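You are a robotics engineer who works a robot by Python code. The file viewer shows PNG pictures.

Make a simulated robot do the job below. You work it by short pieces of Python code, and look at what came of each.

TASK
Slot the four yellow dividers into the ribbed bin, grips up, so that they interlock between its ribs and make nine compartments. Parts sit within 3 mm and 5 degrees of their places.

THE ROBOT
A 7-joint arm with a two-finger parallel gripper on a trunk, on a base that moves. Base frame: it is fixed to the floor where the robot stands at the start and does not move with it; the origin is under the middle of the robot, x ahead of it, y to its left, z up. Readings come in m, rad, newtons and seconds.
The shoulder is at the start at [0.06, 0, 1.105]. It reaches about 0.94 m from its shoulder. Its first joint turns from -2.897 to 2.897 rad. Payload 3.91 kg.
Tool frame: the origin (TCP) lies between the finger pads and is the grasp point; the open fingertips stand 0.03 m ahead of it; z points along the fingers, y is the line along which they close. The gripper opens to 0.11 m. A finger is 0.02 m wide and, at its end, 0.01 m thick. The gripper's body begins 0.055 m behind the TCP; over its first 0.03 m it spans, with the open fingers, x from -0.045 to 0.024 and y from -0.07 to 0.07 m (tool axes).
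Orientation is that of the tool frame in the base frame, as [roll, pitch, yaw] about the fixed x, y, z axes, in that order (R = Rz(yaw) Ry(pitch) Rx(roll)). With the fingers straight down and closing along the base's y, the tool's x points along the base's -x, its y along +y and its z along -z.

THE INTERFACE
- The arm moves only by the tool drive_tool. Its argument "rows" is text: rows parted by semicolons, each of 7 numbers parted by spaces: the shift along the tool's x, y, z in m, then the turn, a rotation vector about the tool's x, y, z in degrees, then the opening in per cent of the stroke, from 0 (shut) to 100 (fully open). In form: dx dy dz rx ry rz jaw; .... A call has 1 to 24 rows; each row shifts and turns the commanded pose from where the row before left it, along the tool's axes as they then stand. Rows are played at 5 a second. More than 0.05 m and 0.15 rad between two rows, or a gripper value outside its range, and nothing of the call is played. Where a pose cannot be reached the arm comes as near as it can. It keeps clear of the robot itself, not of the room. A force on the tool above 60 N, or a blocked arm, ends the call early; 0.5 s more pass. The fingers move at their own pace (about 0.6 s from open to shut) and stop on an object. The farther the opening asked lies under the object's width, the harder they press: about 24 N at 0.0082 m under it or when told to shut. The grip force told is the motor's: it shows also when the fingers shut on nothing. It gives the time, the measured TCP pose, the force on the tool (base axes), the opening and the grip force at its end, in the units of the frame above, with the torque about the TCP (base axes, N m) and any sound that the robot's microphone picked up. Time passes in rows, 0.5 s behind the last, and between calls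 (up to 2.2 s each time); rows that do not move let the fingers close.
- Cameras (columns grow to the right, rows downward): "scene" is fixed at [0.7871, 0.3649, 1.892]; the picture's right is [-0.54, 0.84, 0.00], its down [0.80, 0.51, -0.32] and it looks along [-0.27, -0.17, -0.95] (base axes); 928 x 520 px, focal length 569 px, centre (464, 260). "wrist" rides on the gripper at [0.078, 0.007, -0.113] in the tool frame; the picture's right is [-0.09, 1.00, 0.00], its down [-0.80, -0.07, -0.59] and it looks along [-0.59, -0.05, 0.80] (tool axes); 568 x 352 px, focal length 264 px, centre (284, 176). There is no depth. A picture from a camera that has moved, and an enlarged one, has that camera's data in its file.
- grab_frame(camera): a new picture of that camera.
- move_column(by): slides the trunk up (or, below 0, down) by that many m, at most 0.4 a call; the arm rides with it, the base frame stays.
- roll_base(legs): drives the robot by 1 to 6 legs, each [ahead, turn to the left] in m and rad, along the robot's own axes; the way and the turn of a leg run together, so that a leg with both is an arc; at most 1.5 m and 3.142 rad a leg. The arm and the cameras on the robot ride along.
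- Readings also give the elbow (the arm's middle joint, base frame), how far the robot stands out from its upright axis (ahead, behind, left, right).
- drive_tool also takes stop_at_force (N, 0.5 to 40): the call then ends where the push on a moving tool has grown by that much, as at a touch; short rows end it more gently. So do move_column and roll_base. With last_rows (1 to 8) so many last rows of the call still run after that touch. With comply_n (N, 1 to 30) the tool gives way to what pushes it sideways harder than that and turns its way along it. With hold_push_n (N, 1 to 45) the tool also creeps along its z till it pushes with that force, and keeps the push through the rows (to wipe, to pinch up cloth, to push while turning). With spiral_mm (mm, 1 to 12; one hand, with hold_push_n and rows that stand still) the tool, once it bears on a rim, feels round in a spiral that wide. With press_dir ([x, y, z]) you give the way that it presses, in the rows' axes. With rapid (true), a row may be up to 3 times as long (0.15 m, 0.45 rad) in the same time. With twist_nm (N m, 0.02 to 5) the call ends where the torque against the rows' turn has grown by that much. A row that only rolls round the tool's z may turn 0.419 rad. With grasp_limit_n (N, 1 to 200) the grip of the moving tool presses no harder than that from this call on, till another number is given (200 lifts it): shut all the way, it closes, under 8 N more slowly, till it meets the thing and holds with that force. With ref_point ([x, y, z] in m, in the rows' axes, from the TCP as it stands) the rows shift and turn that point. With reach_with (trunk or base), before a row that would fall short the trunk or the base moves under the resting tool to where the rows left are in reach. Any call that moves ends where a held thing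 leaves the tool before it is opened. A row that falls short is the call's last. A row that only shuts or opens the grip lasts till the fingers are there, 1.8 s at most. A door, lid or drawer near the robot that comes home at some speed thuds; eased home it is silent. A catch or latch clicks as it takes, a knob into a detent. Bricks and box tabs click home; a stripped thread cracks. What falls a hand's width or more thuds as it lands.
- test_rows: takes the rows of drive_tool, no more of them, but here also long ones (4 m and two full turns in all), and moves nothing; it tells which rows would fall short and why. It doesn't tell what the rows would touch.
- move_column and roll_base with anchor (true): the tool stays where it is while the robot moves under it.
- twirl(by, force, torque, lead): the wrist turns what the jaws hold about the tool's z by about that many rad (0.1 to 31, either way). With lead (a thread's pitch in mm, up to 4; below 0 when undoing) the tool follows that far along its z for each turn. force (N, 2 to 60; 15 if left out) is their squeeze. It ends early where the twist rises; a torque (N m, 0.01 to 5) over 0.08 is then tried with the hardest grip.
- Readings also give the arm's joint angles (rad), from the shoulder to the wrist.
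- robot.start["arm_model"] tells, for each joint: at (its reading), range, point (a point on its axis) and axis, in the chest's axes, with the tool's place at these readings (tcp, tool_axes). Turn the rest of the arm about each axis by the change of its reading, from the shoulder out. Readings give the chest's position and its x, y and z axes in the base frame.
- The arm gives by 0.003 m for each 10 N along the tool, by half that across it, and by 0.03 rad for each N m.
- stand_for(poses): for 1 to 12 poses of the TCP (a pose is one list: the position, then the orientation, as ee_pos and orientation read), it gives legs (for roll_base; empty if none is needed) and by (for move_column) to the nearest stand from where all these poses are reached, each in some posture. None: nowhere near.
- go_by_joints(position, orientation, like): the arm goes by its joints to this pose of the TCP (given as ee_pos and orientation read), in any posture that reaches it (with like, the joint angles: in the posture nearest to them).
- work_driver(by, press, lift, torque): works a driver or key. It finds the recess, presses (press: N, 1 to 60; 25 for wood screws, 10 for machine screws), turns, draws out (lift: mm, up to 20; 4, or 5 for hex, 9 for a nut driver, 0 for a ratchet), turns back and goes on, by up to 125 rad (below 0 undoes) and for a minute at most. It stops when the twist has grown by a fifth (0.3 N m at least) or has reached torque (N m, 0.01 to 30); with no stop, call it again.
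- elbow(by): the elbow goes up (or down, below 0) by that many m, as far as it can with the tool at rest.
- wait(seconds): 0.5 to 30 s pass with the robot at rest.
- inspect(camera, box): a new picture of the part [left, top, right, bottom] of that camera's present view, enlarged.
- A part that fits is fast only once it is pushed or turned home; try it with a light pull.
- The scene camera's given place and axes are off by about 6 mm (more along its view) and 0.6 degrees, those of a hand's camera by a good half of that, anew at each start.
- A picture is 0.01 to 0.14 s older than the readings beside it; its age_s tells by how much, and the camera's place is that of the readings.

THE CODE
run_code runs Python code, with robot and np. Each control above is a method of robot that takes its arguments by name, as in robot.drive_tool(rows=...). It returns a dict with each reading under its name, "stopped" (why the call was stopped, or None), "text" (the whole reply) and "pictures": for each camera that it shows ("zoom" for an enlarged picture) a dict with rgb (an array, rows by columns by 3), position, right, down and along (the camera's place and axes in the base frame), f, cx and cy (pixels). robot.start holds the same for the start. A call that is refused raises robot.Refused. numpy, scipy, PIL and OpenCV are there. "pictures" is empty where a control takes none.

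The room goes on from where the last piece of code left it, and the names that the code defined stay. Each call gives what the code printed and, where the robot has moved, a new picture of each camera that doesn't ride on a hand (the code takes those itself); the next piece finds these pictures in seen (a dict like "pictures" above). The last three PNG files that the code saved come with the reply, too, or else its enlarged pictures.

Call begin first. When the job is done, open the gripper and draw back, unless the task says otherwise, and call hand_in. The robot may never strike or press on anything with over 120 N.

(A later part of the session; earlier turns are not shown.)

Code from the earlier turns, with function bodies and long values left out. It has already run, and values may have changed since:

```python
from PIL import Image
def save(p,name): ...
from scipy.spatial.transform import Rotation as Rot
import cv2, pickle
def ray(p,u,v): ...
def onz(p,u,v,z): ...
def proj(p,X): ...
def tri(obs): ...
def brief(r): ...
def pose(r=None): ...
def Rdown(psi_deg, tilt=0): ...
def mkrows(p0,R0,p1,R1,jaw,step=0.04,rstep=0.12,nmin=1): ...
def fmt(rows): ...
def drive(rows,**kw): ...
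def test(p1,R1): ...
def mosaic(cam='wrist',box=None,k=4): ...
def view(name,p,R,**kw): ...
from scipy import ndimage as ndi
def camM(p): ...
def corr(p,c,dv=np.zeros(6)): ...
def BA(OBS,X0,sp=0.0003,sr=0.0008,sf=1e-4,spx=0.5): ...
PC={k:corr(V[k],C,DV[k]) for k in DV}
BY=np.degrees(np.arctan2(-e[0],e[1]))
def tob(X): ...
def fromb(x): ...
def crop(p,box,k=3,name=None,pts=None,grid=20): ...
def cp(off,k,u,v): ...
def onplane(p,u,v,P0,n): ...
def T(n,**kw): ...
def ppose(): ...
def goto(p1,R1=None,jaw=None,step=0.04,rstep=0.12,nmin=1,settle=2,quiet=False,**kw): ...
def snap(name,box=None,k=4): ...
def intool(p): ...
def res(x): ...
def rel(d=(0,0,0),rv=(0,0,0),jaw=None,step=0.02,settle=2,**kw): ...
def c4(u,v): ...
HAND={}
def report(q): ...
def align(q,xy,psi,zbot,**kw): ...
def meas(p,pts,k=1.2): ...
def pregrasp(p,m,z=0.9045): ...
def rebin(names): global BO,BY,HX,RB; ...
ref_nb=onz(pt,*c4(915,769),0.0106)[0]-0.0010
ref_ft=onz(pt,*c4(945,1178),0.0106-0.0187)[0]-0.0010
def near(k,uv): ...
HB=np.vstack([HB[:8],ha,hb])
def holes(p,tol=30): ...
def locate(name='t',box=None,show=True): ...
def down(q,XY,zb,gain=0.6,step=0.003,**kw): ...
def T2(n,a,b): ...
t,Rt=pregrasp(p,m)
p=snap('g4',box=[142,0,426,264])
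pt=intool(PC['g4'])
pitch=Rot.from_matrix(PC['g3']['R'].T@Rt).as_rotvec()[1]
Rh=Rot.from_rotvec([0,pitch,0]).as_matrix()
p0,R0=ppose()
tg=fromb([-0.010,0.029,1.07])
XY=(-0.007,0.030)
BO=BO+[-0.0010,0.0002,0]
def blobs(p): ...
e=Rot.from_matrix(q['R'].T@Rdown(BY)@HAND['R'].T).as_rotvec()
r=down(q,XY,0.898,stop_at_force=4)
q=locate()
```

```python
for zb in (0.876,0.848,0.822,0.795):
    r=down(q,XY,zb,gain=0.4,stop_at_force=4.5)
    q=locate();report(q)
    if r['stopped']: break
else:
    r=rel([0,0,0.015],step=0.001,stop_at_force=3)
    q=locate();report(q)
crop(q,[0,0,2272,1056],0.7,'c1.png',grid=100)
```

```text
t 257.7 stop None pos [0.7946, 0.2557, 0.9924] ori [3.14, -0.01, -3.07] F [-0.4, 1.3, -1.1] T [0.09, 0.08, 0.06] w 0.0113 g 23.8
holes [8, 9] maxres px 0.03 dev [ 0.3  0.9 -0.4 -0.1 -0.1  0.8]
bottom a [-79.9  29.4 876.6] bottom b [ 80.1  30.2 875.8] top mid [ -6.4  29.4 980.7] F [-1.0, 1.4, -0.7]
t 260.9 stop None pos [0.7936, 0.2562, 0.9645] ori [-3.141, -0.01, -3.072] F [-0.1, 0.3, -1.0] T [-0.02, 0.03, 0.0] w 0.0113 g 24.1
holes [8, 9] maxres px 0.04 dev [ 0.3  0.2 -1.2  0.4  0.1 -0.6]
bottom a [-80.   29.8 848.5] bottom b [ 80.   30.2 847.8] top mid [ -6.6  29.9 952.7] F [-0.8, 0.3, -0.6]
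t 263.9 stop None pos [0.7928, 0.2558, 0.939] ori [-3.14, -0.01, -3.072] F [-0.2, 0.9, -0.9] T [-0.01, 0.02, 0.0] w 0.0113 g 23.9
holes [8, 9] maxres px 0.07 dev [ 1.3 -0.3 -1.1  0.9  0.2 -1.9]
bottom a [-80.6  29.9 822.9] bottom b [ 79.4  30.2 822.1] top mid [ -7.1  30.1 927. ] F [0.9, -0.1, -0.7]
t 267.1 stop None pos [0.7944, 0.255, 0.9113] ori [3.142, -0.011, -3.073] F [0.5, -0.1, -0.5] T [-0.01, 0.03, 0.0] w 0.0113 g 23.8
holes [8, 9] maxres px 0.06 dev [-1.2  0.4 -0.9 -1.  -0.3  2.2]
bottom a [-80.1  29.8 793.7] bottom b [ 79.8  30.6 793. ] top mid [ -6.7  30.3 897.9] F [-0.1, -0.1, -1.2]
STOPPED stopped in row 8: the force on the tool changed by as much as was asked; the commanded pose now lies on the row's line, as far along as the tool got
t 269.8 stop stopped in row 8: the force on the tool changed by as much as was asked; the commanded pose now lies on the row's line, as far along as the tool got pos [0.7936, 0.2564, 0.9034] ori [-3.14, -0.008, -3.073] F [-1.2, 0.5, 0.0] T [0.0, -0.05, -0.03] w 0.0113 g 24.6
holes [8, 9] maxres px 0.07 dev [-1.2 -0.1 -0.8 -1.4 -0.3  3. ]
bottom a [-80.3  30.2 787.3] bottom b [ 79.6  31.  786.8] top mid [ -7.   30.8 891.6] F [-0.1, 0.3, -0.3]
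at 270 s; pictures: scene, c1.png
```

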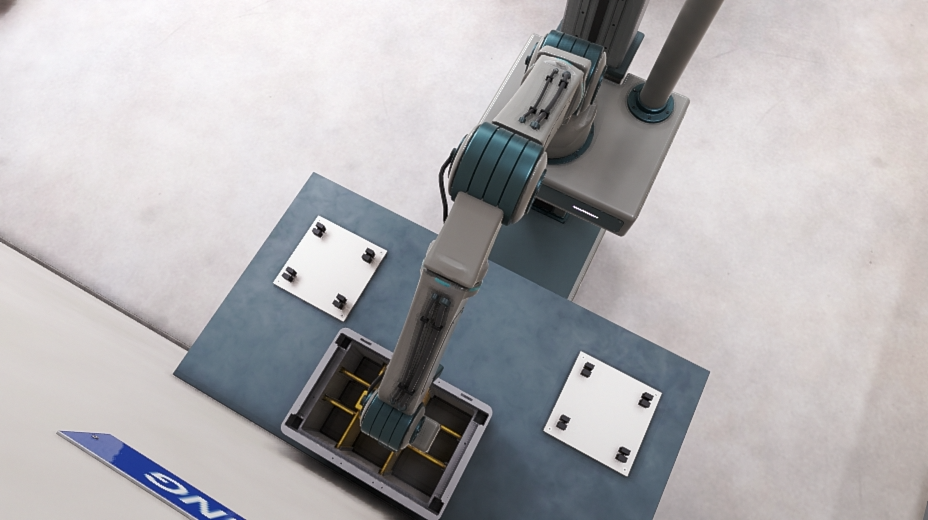

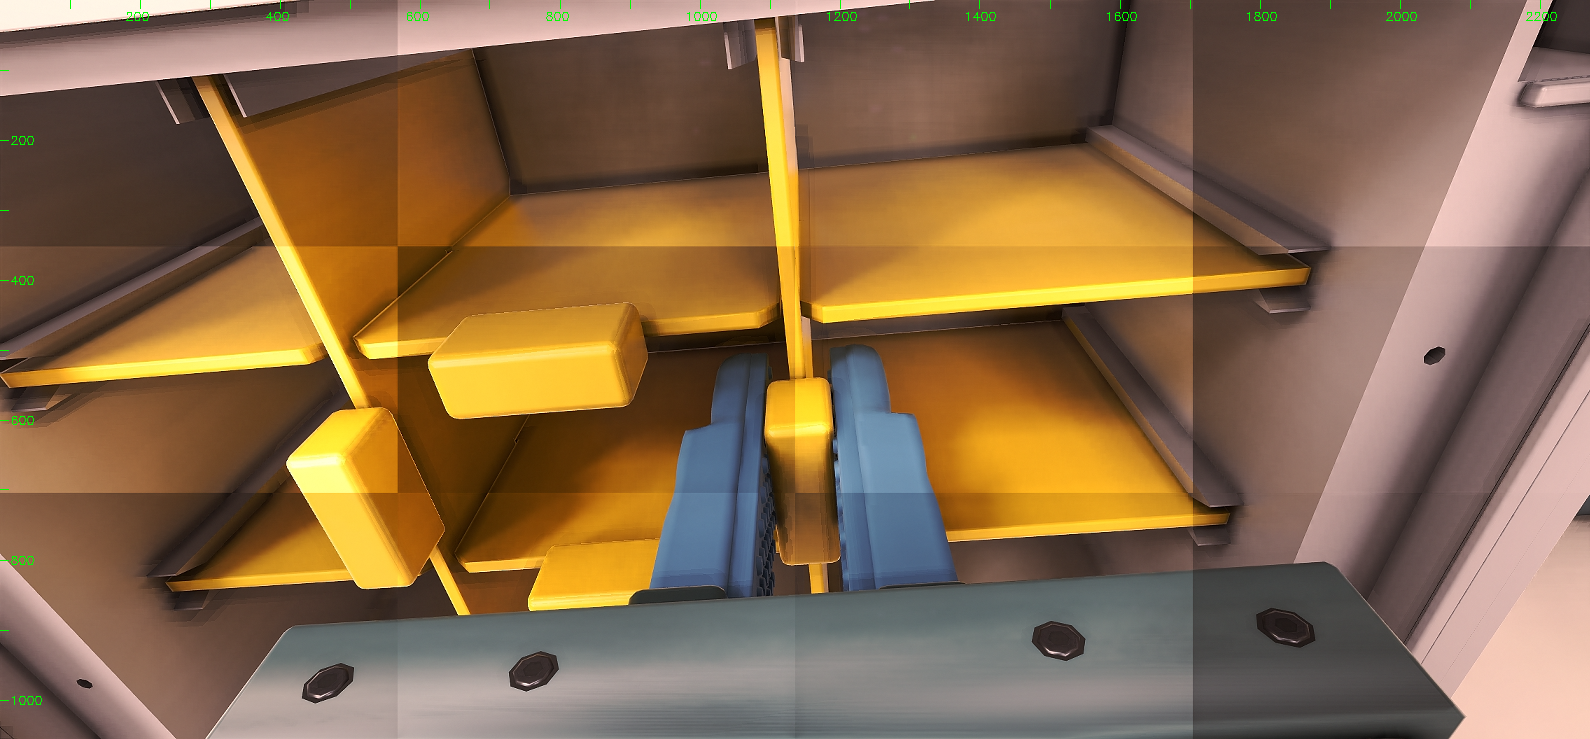

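```python
r=rel(jaw=25,settle=4)
r=rel([0,0,-0.05],step=0.01,stop_at_force=6)
r=rel([0,0,-0.09],step=0.03)
r=rel(jaw=100,settle=3)
goto([0.80,0.19,1.06],Rdown(BY+90));snap('a5')
goto([0.755,0.225,1.08],Rdown(BY));snap('a4')
goto([0.80,0.27,1.06],Rdown(BY-90));snap('a6')
rebin(['a4','a5','a6']);print(BO,BY)
# overlay of the ideal top edges and bottom edges
def overlay(k,box,kk,name):
    p=PC[k];im=crop(p,box,kk,grid=100)
    segs=[]
    for x in (0.020,-0.034):
        for s in (-1,1): segs.append(([x+s*0.0015,-0.12,0.891],[x+s*0.0015,0.12,0.891]))
    for y in (-0.055,0.030):
        for s in (-1,1): segs.append(([-0.08,y+s*0.0015,0.891],[0.08,y+s*0.0015,0.891]))
    for a,b in segs:
        P=fromb(np.linspace(a,b,25));uv=(proj(p,P)-box[:2])*kk
        for u,v in uv: cv2.circle(im,(int(round(u*8)),int(round(v*8))),10,(255,0,0),-1,cv2.LINE_AA,3)
    Image.fromarray(im).save(name)
overlay('a4',np.array([560,100,1760,800]),1.3,'c1.png');overlay('a5',np.array([660,0,1600,880]),1.4,'c2.png');overlay('a6',np.array([660,0,1600,880]),1.4,'c3.png')
```

```text
t 271.6 stop None pos [0.7945, 0.256, 0.9042] ori [-3.14, -0.006, -3.073] F [-0.2, 0.8, 0.2] T [0.0, 0.0, 0.0] w 0.0276 g 0.0
t 274.1 stop None pos [0.7935, 0.2555, 0.9538] ori [-3.14, -0.008, -3.073] F [-0.5, 0.8, 0.0] T [0.04, -0.02, 0.01] w 0.0276 g 0.1
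t 275.3 stop None pos [0.794, 0.2538, 1.0414] ori [-3.14, -0.006, -3.073] F [0.4, 0.5, -0.7] T [0.03, 0.01, 0.01] w 0.0276 g 0.1
t 276.6 stop None pos [0.7943, 0.2535, 1.0412] ori [-3.14, -0.008, -3.073] F [-0.3, -0.4, 0.2] T [-0.02, -0.03, 0.03] w 0.1099 g 0.0
at [0.8029 0.1905 1.0634] err mm [2.9 0.5 3.4] rot err deg [-0.15 -0.05  0.21] read [0.8006, 0.192, 1.0626] F [0.3, -0.5, -0.1] w 0.1099 j [0.232, 0.716, 0.278, 1.276, -0.197, 1.175, -1.503]
at [0.7525 0.2255 1.0774] err mm [-2.5  0.5 -2.6] rot err deg [ 0.26 -0.07  0.  ] read [0.7524, 0.2258, 1.0785] F [-0.2, 0.2, -0.8] w 0.1099 j [-0.026, 0.559, -0.052, 1.477, 0.035, 1.103, -0.017]
at [0.801  0.2702 1.0635] err mm [1.  0.2 3.5] rot err deg [ 0.07  0.12 -0.1 ] read [0.802, 0.2713, 1.0618] F [-0.4, 0.7, 0.3] w 0.1099 j [-0.272, 0.75, -0.377, 1.236, 0.272, 1.208, 1.48]
{'a4': [0, 1, 2, 3, 4, 5, 6, 7, 8], 'a5': [0, 1, 2, 3, 4, 5, 6, 7, 8], 'a6': [0, 1, 2, 3, 4, 6, 7, 9]}
bin shift mm [ 0.7812 -0.993 ] deg -0.22662942775444492 cost 27.859428065081907
[0.8068 0.2258 0.    ] 3.5866176925521764
at 288 s; pictures: scene, c1.png, c2.png, c3.png
```

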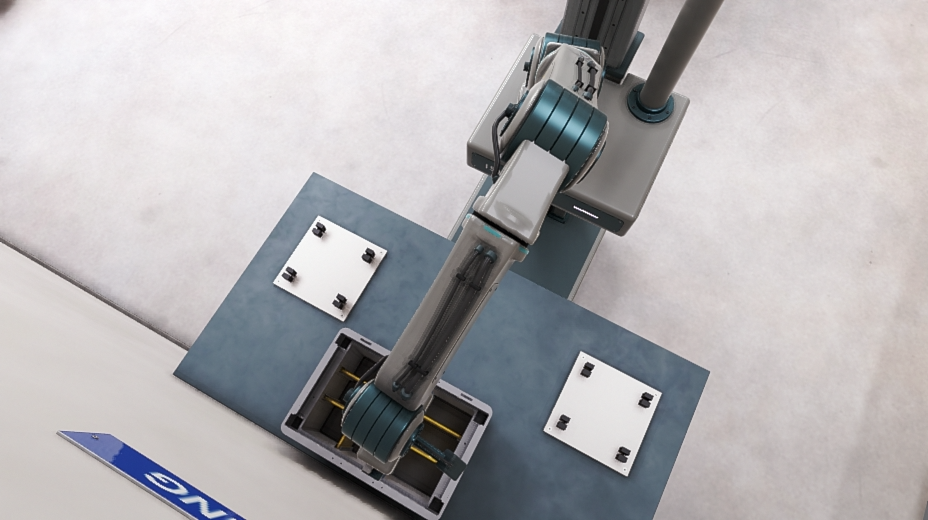

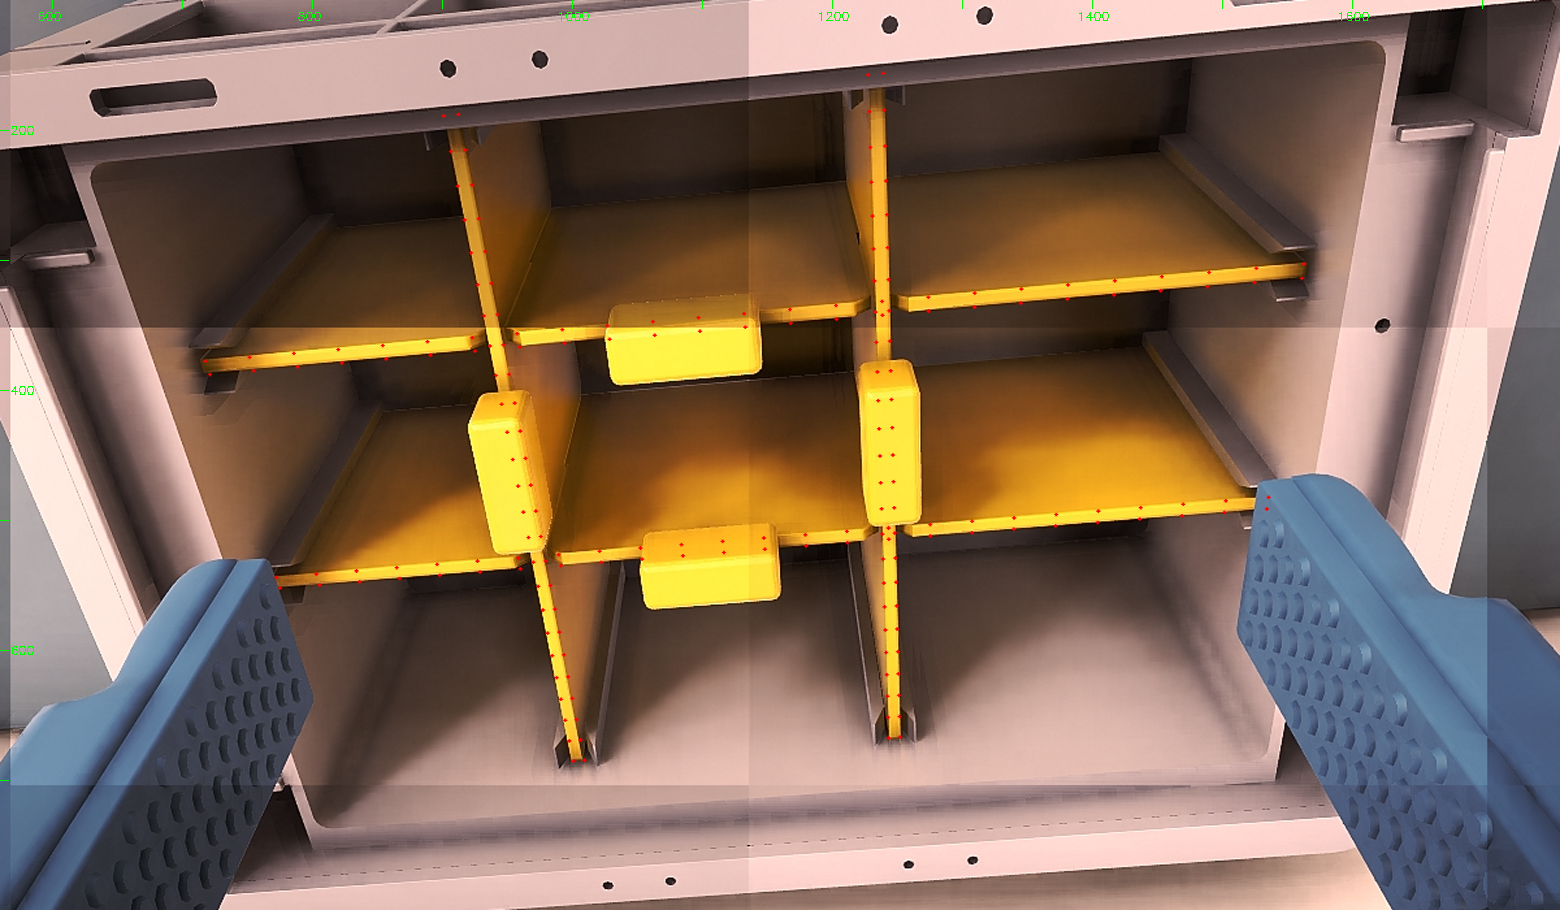

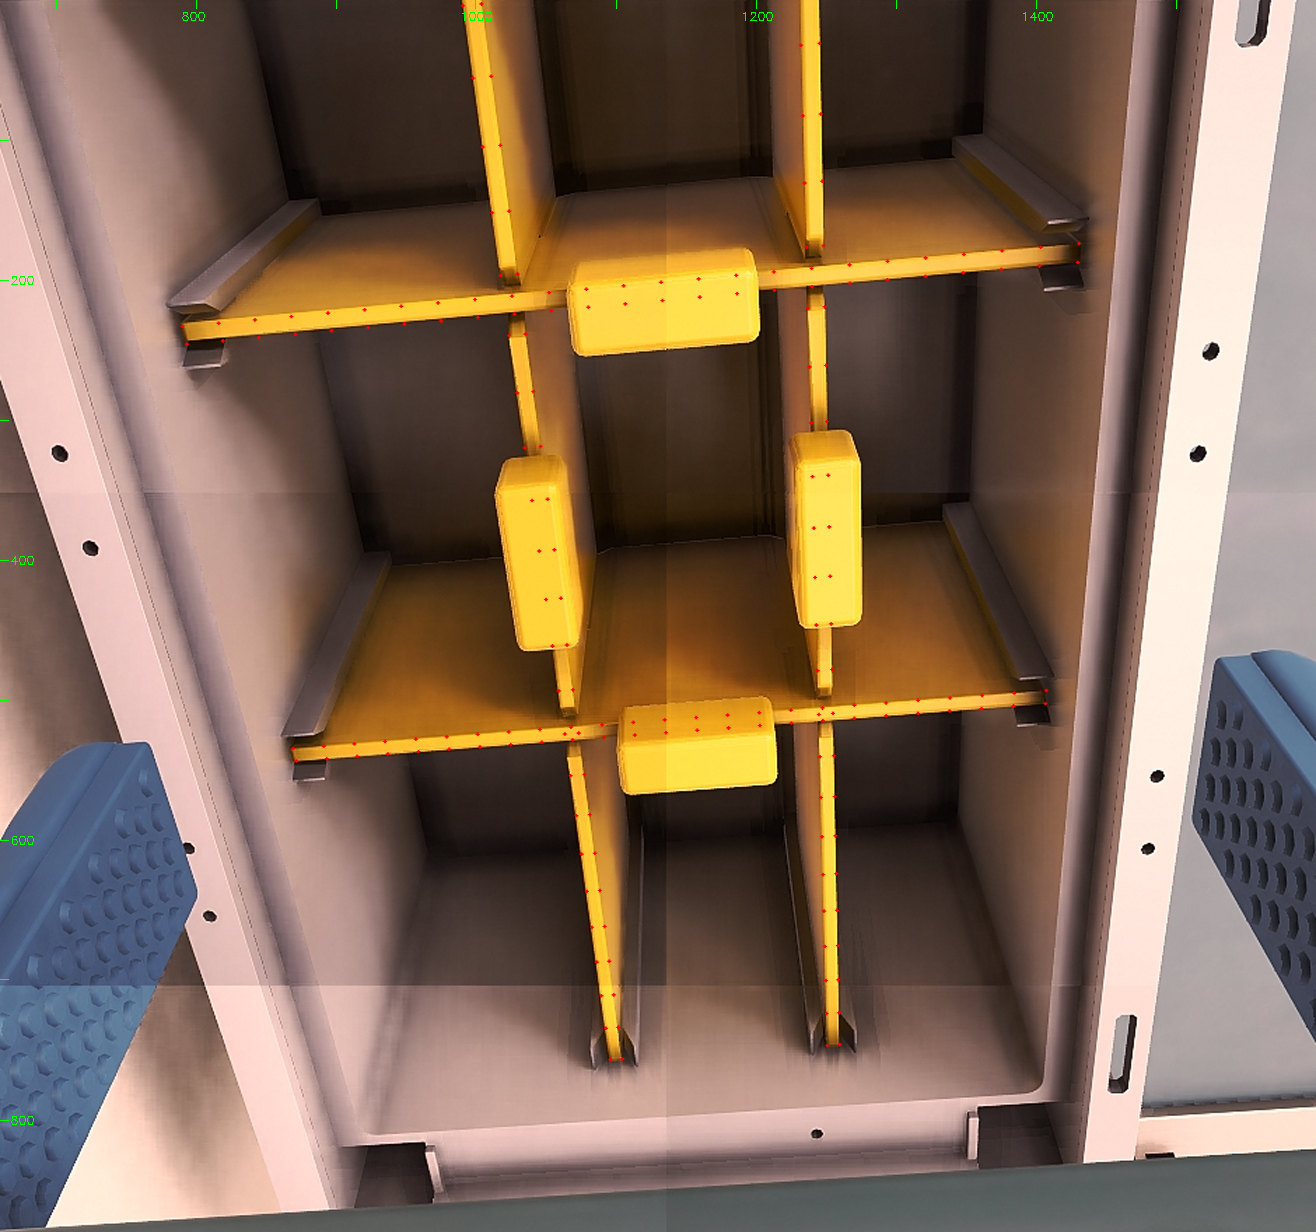

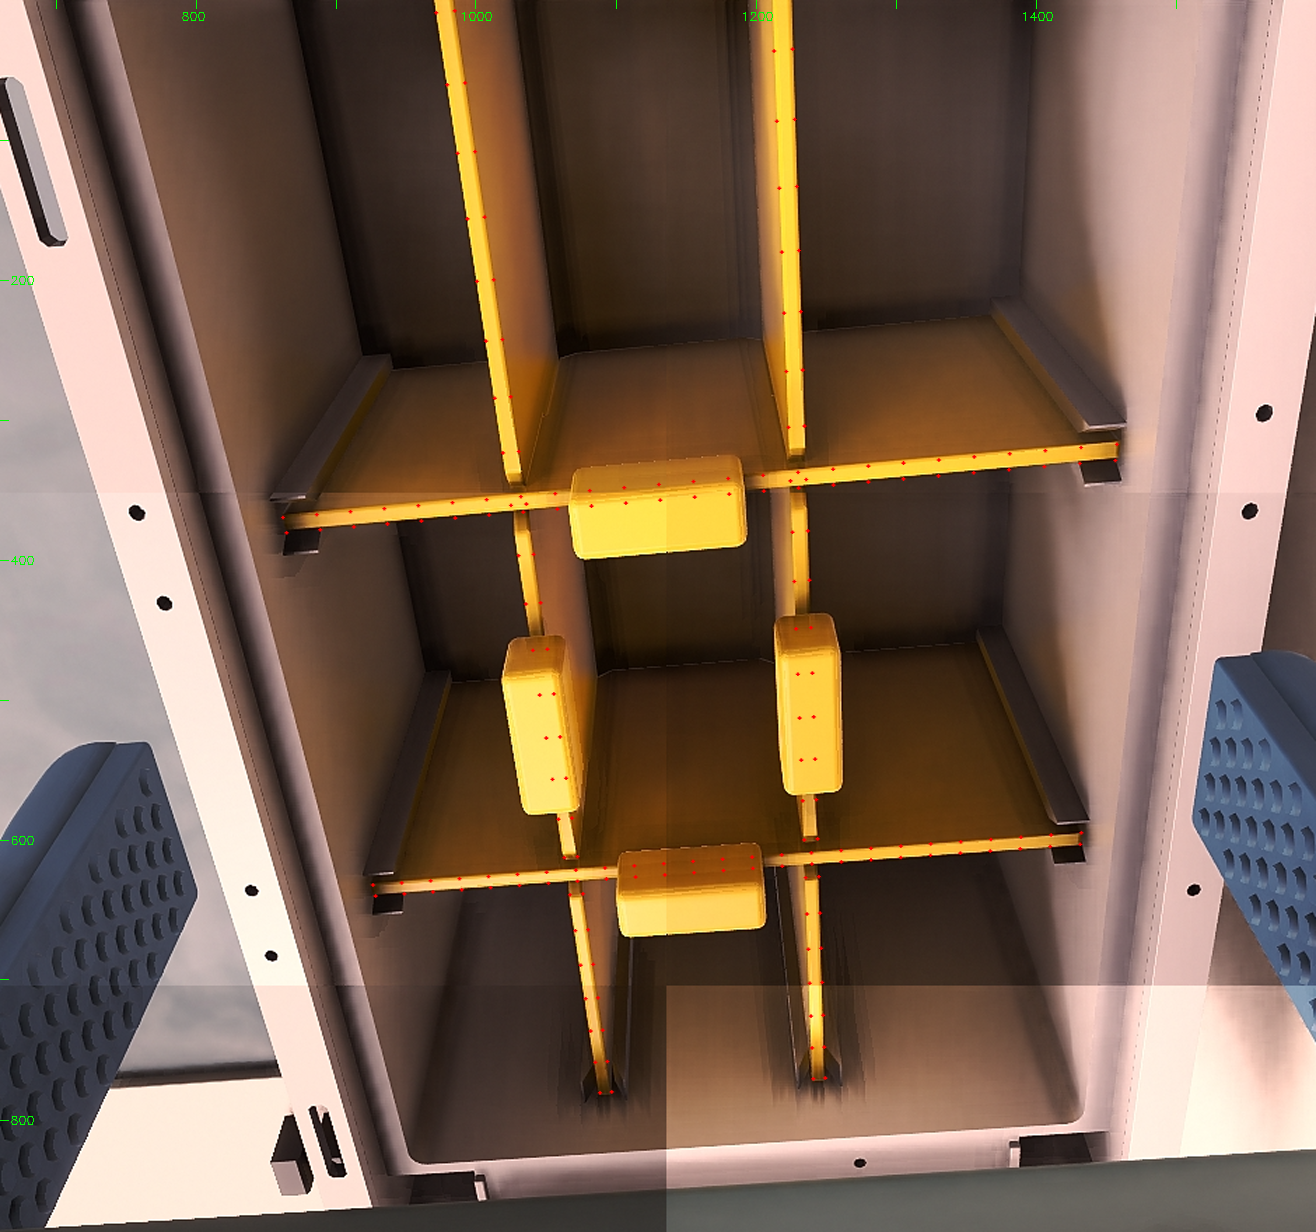

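```python
goto([0.70,0.22,1.13],Rdown(BY-45))
goto([0.53,0.07,1.14],Rdown(BY))
r=robot.wait(seconds=2);brief(r)
r=robot.inspect(camera='scene',box=[270,320,510,520]);save(r['pictures']['zoom'],'c1.png')
```

```text
at [0.6994 0.222  1.1291] err mm [-0.6  2.  -0.9] rot err deg [-0.06 -0.14 -0.11] read [0.698, 0.2208, 1.129] F [-0.2, -0.5, 0.6] w 0.1099 j [-0.187, 0.386, -0.257, 1.621, 0.103, 1.145, 0.712]
at [0.5326 0.0673 1.138 ] err mm [ 2.6 -2.7 -2. ] rot err deg [-0.2   0.03 -0.24] read [0.5322, 0.0689, 1.1374] F [-0.1, -0.3, 0.2] w 0.1099 j [0.087, 0.002, -0.319, 2.094, -0.002, 1.045, -0.38]
t 294.3 stop None pos [0.5321, 0.0689, 1.1374] ori [-3.137, 0.0, -3.086] F [-0.4, 0.1, -0.6] T [-0.02, -0.02, 0.01] w 0.1099 g 0.0
at 294 s; pictures: scene, c1.png
```

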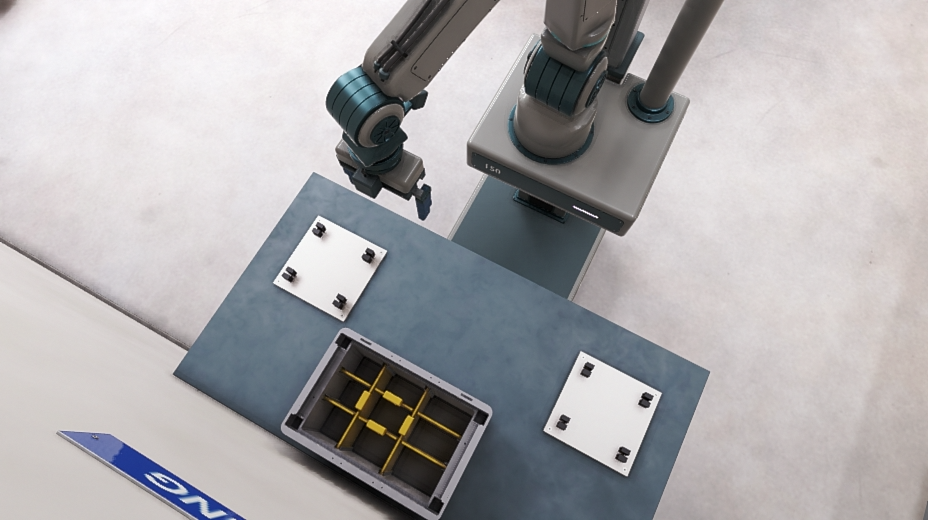

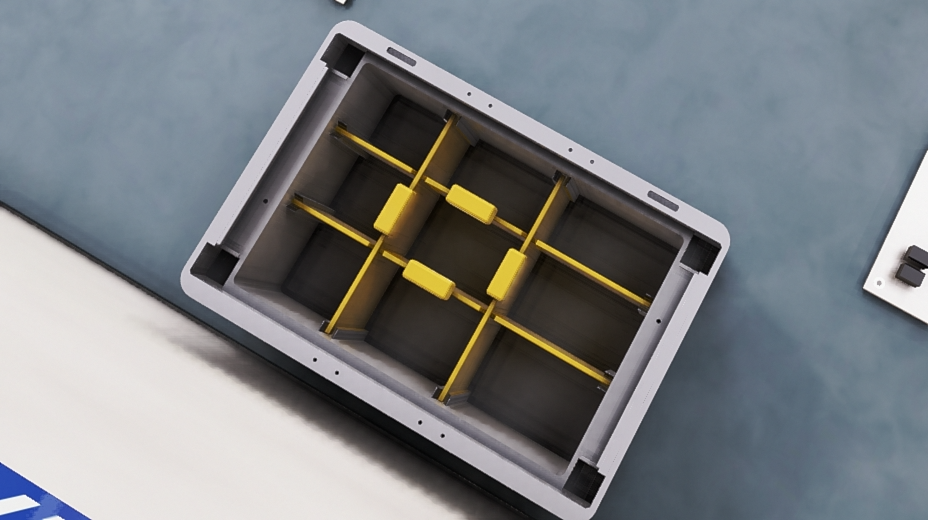

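Request:
hand_in()

```text
Handed in.
```

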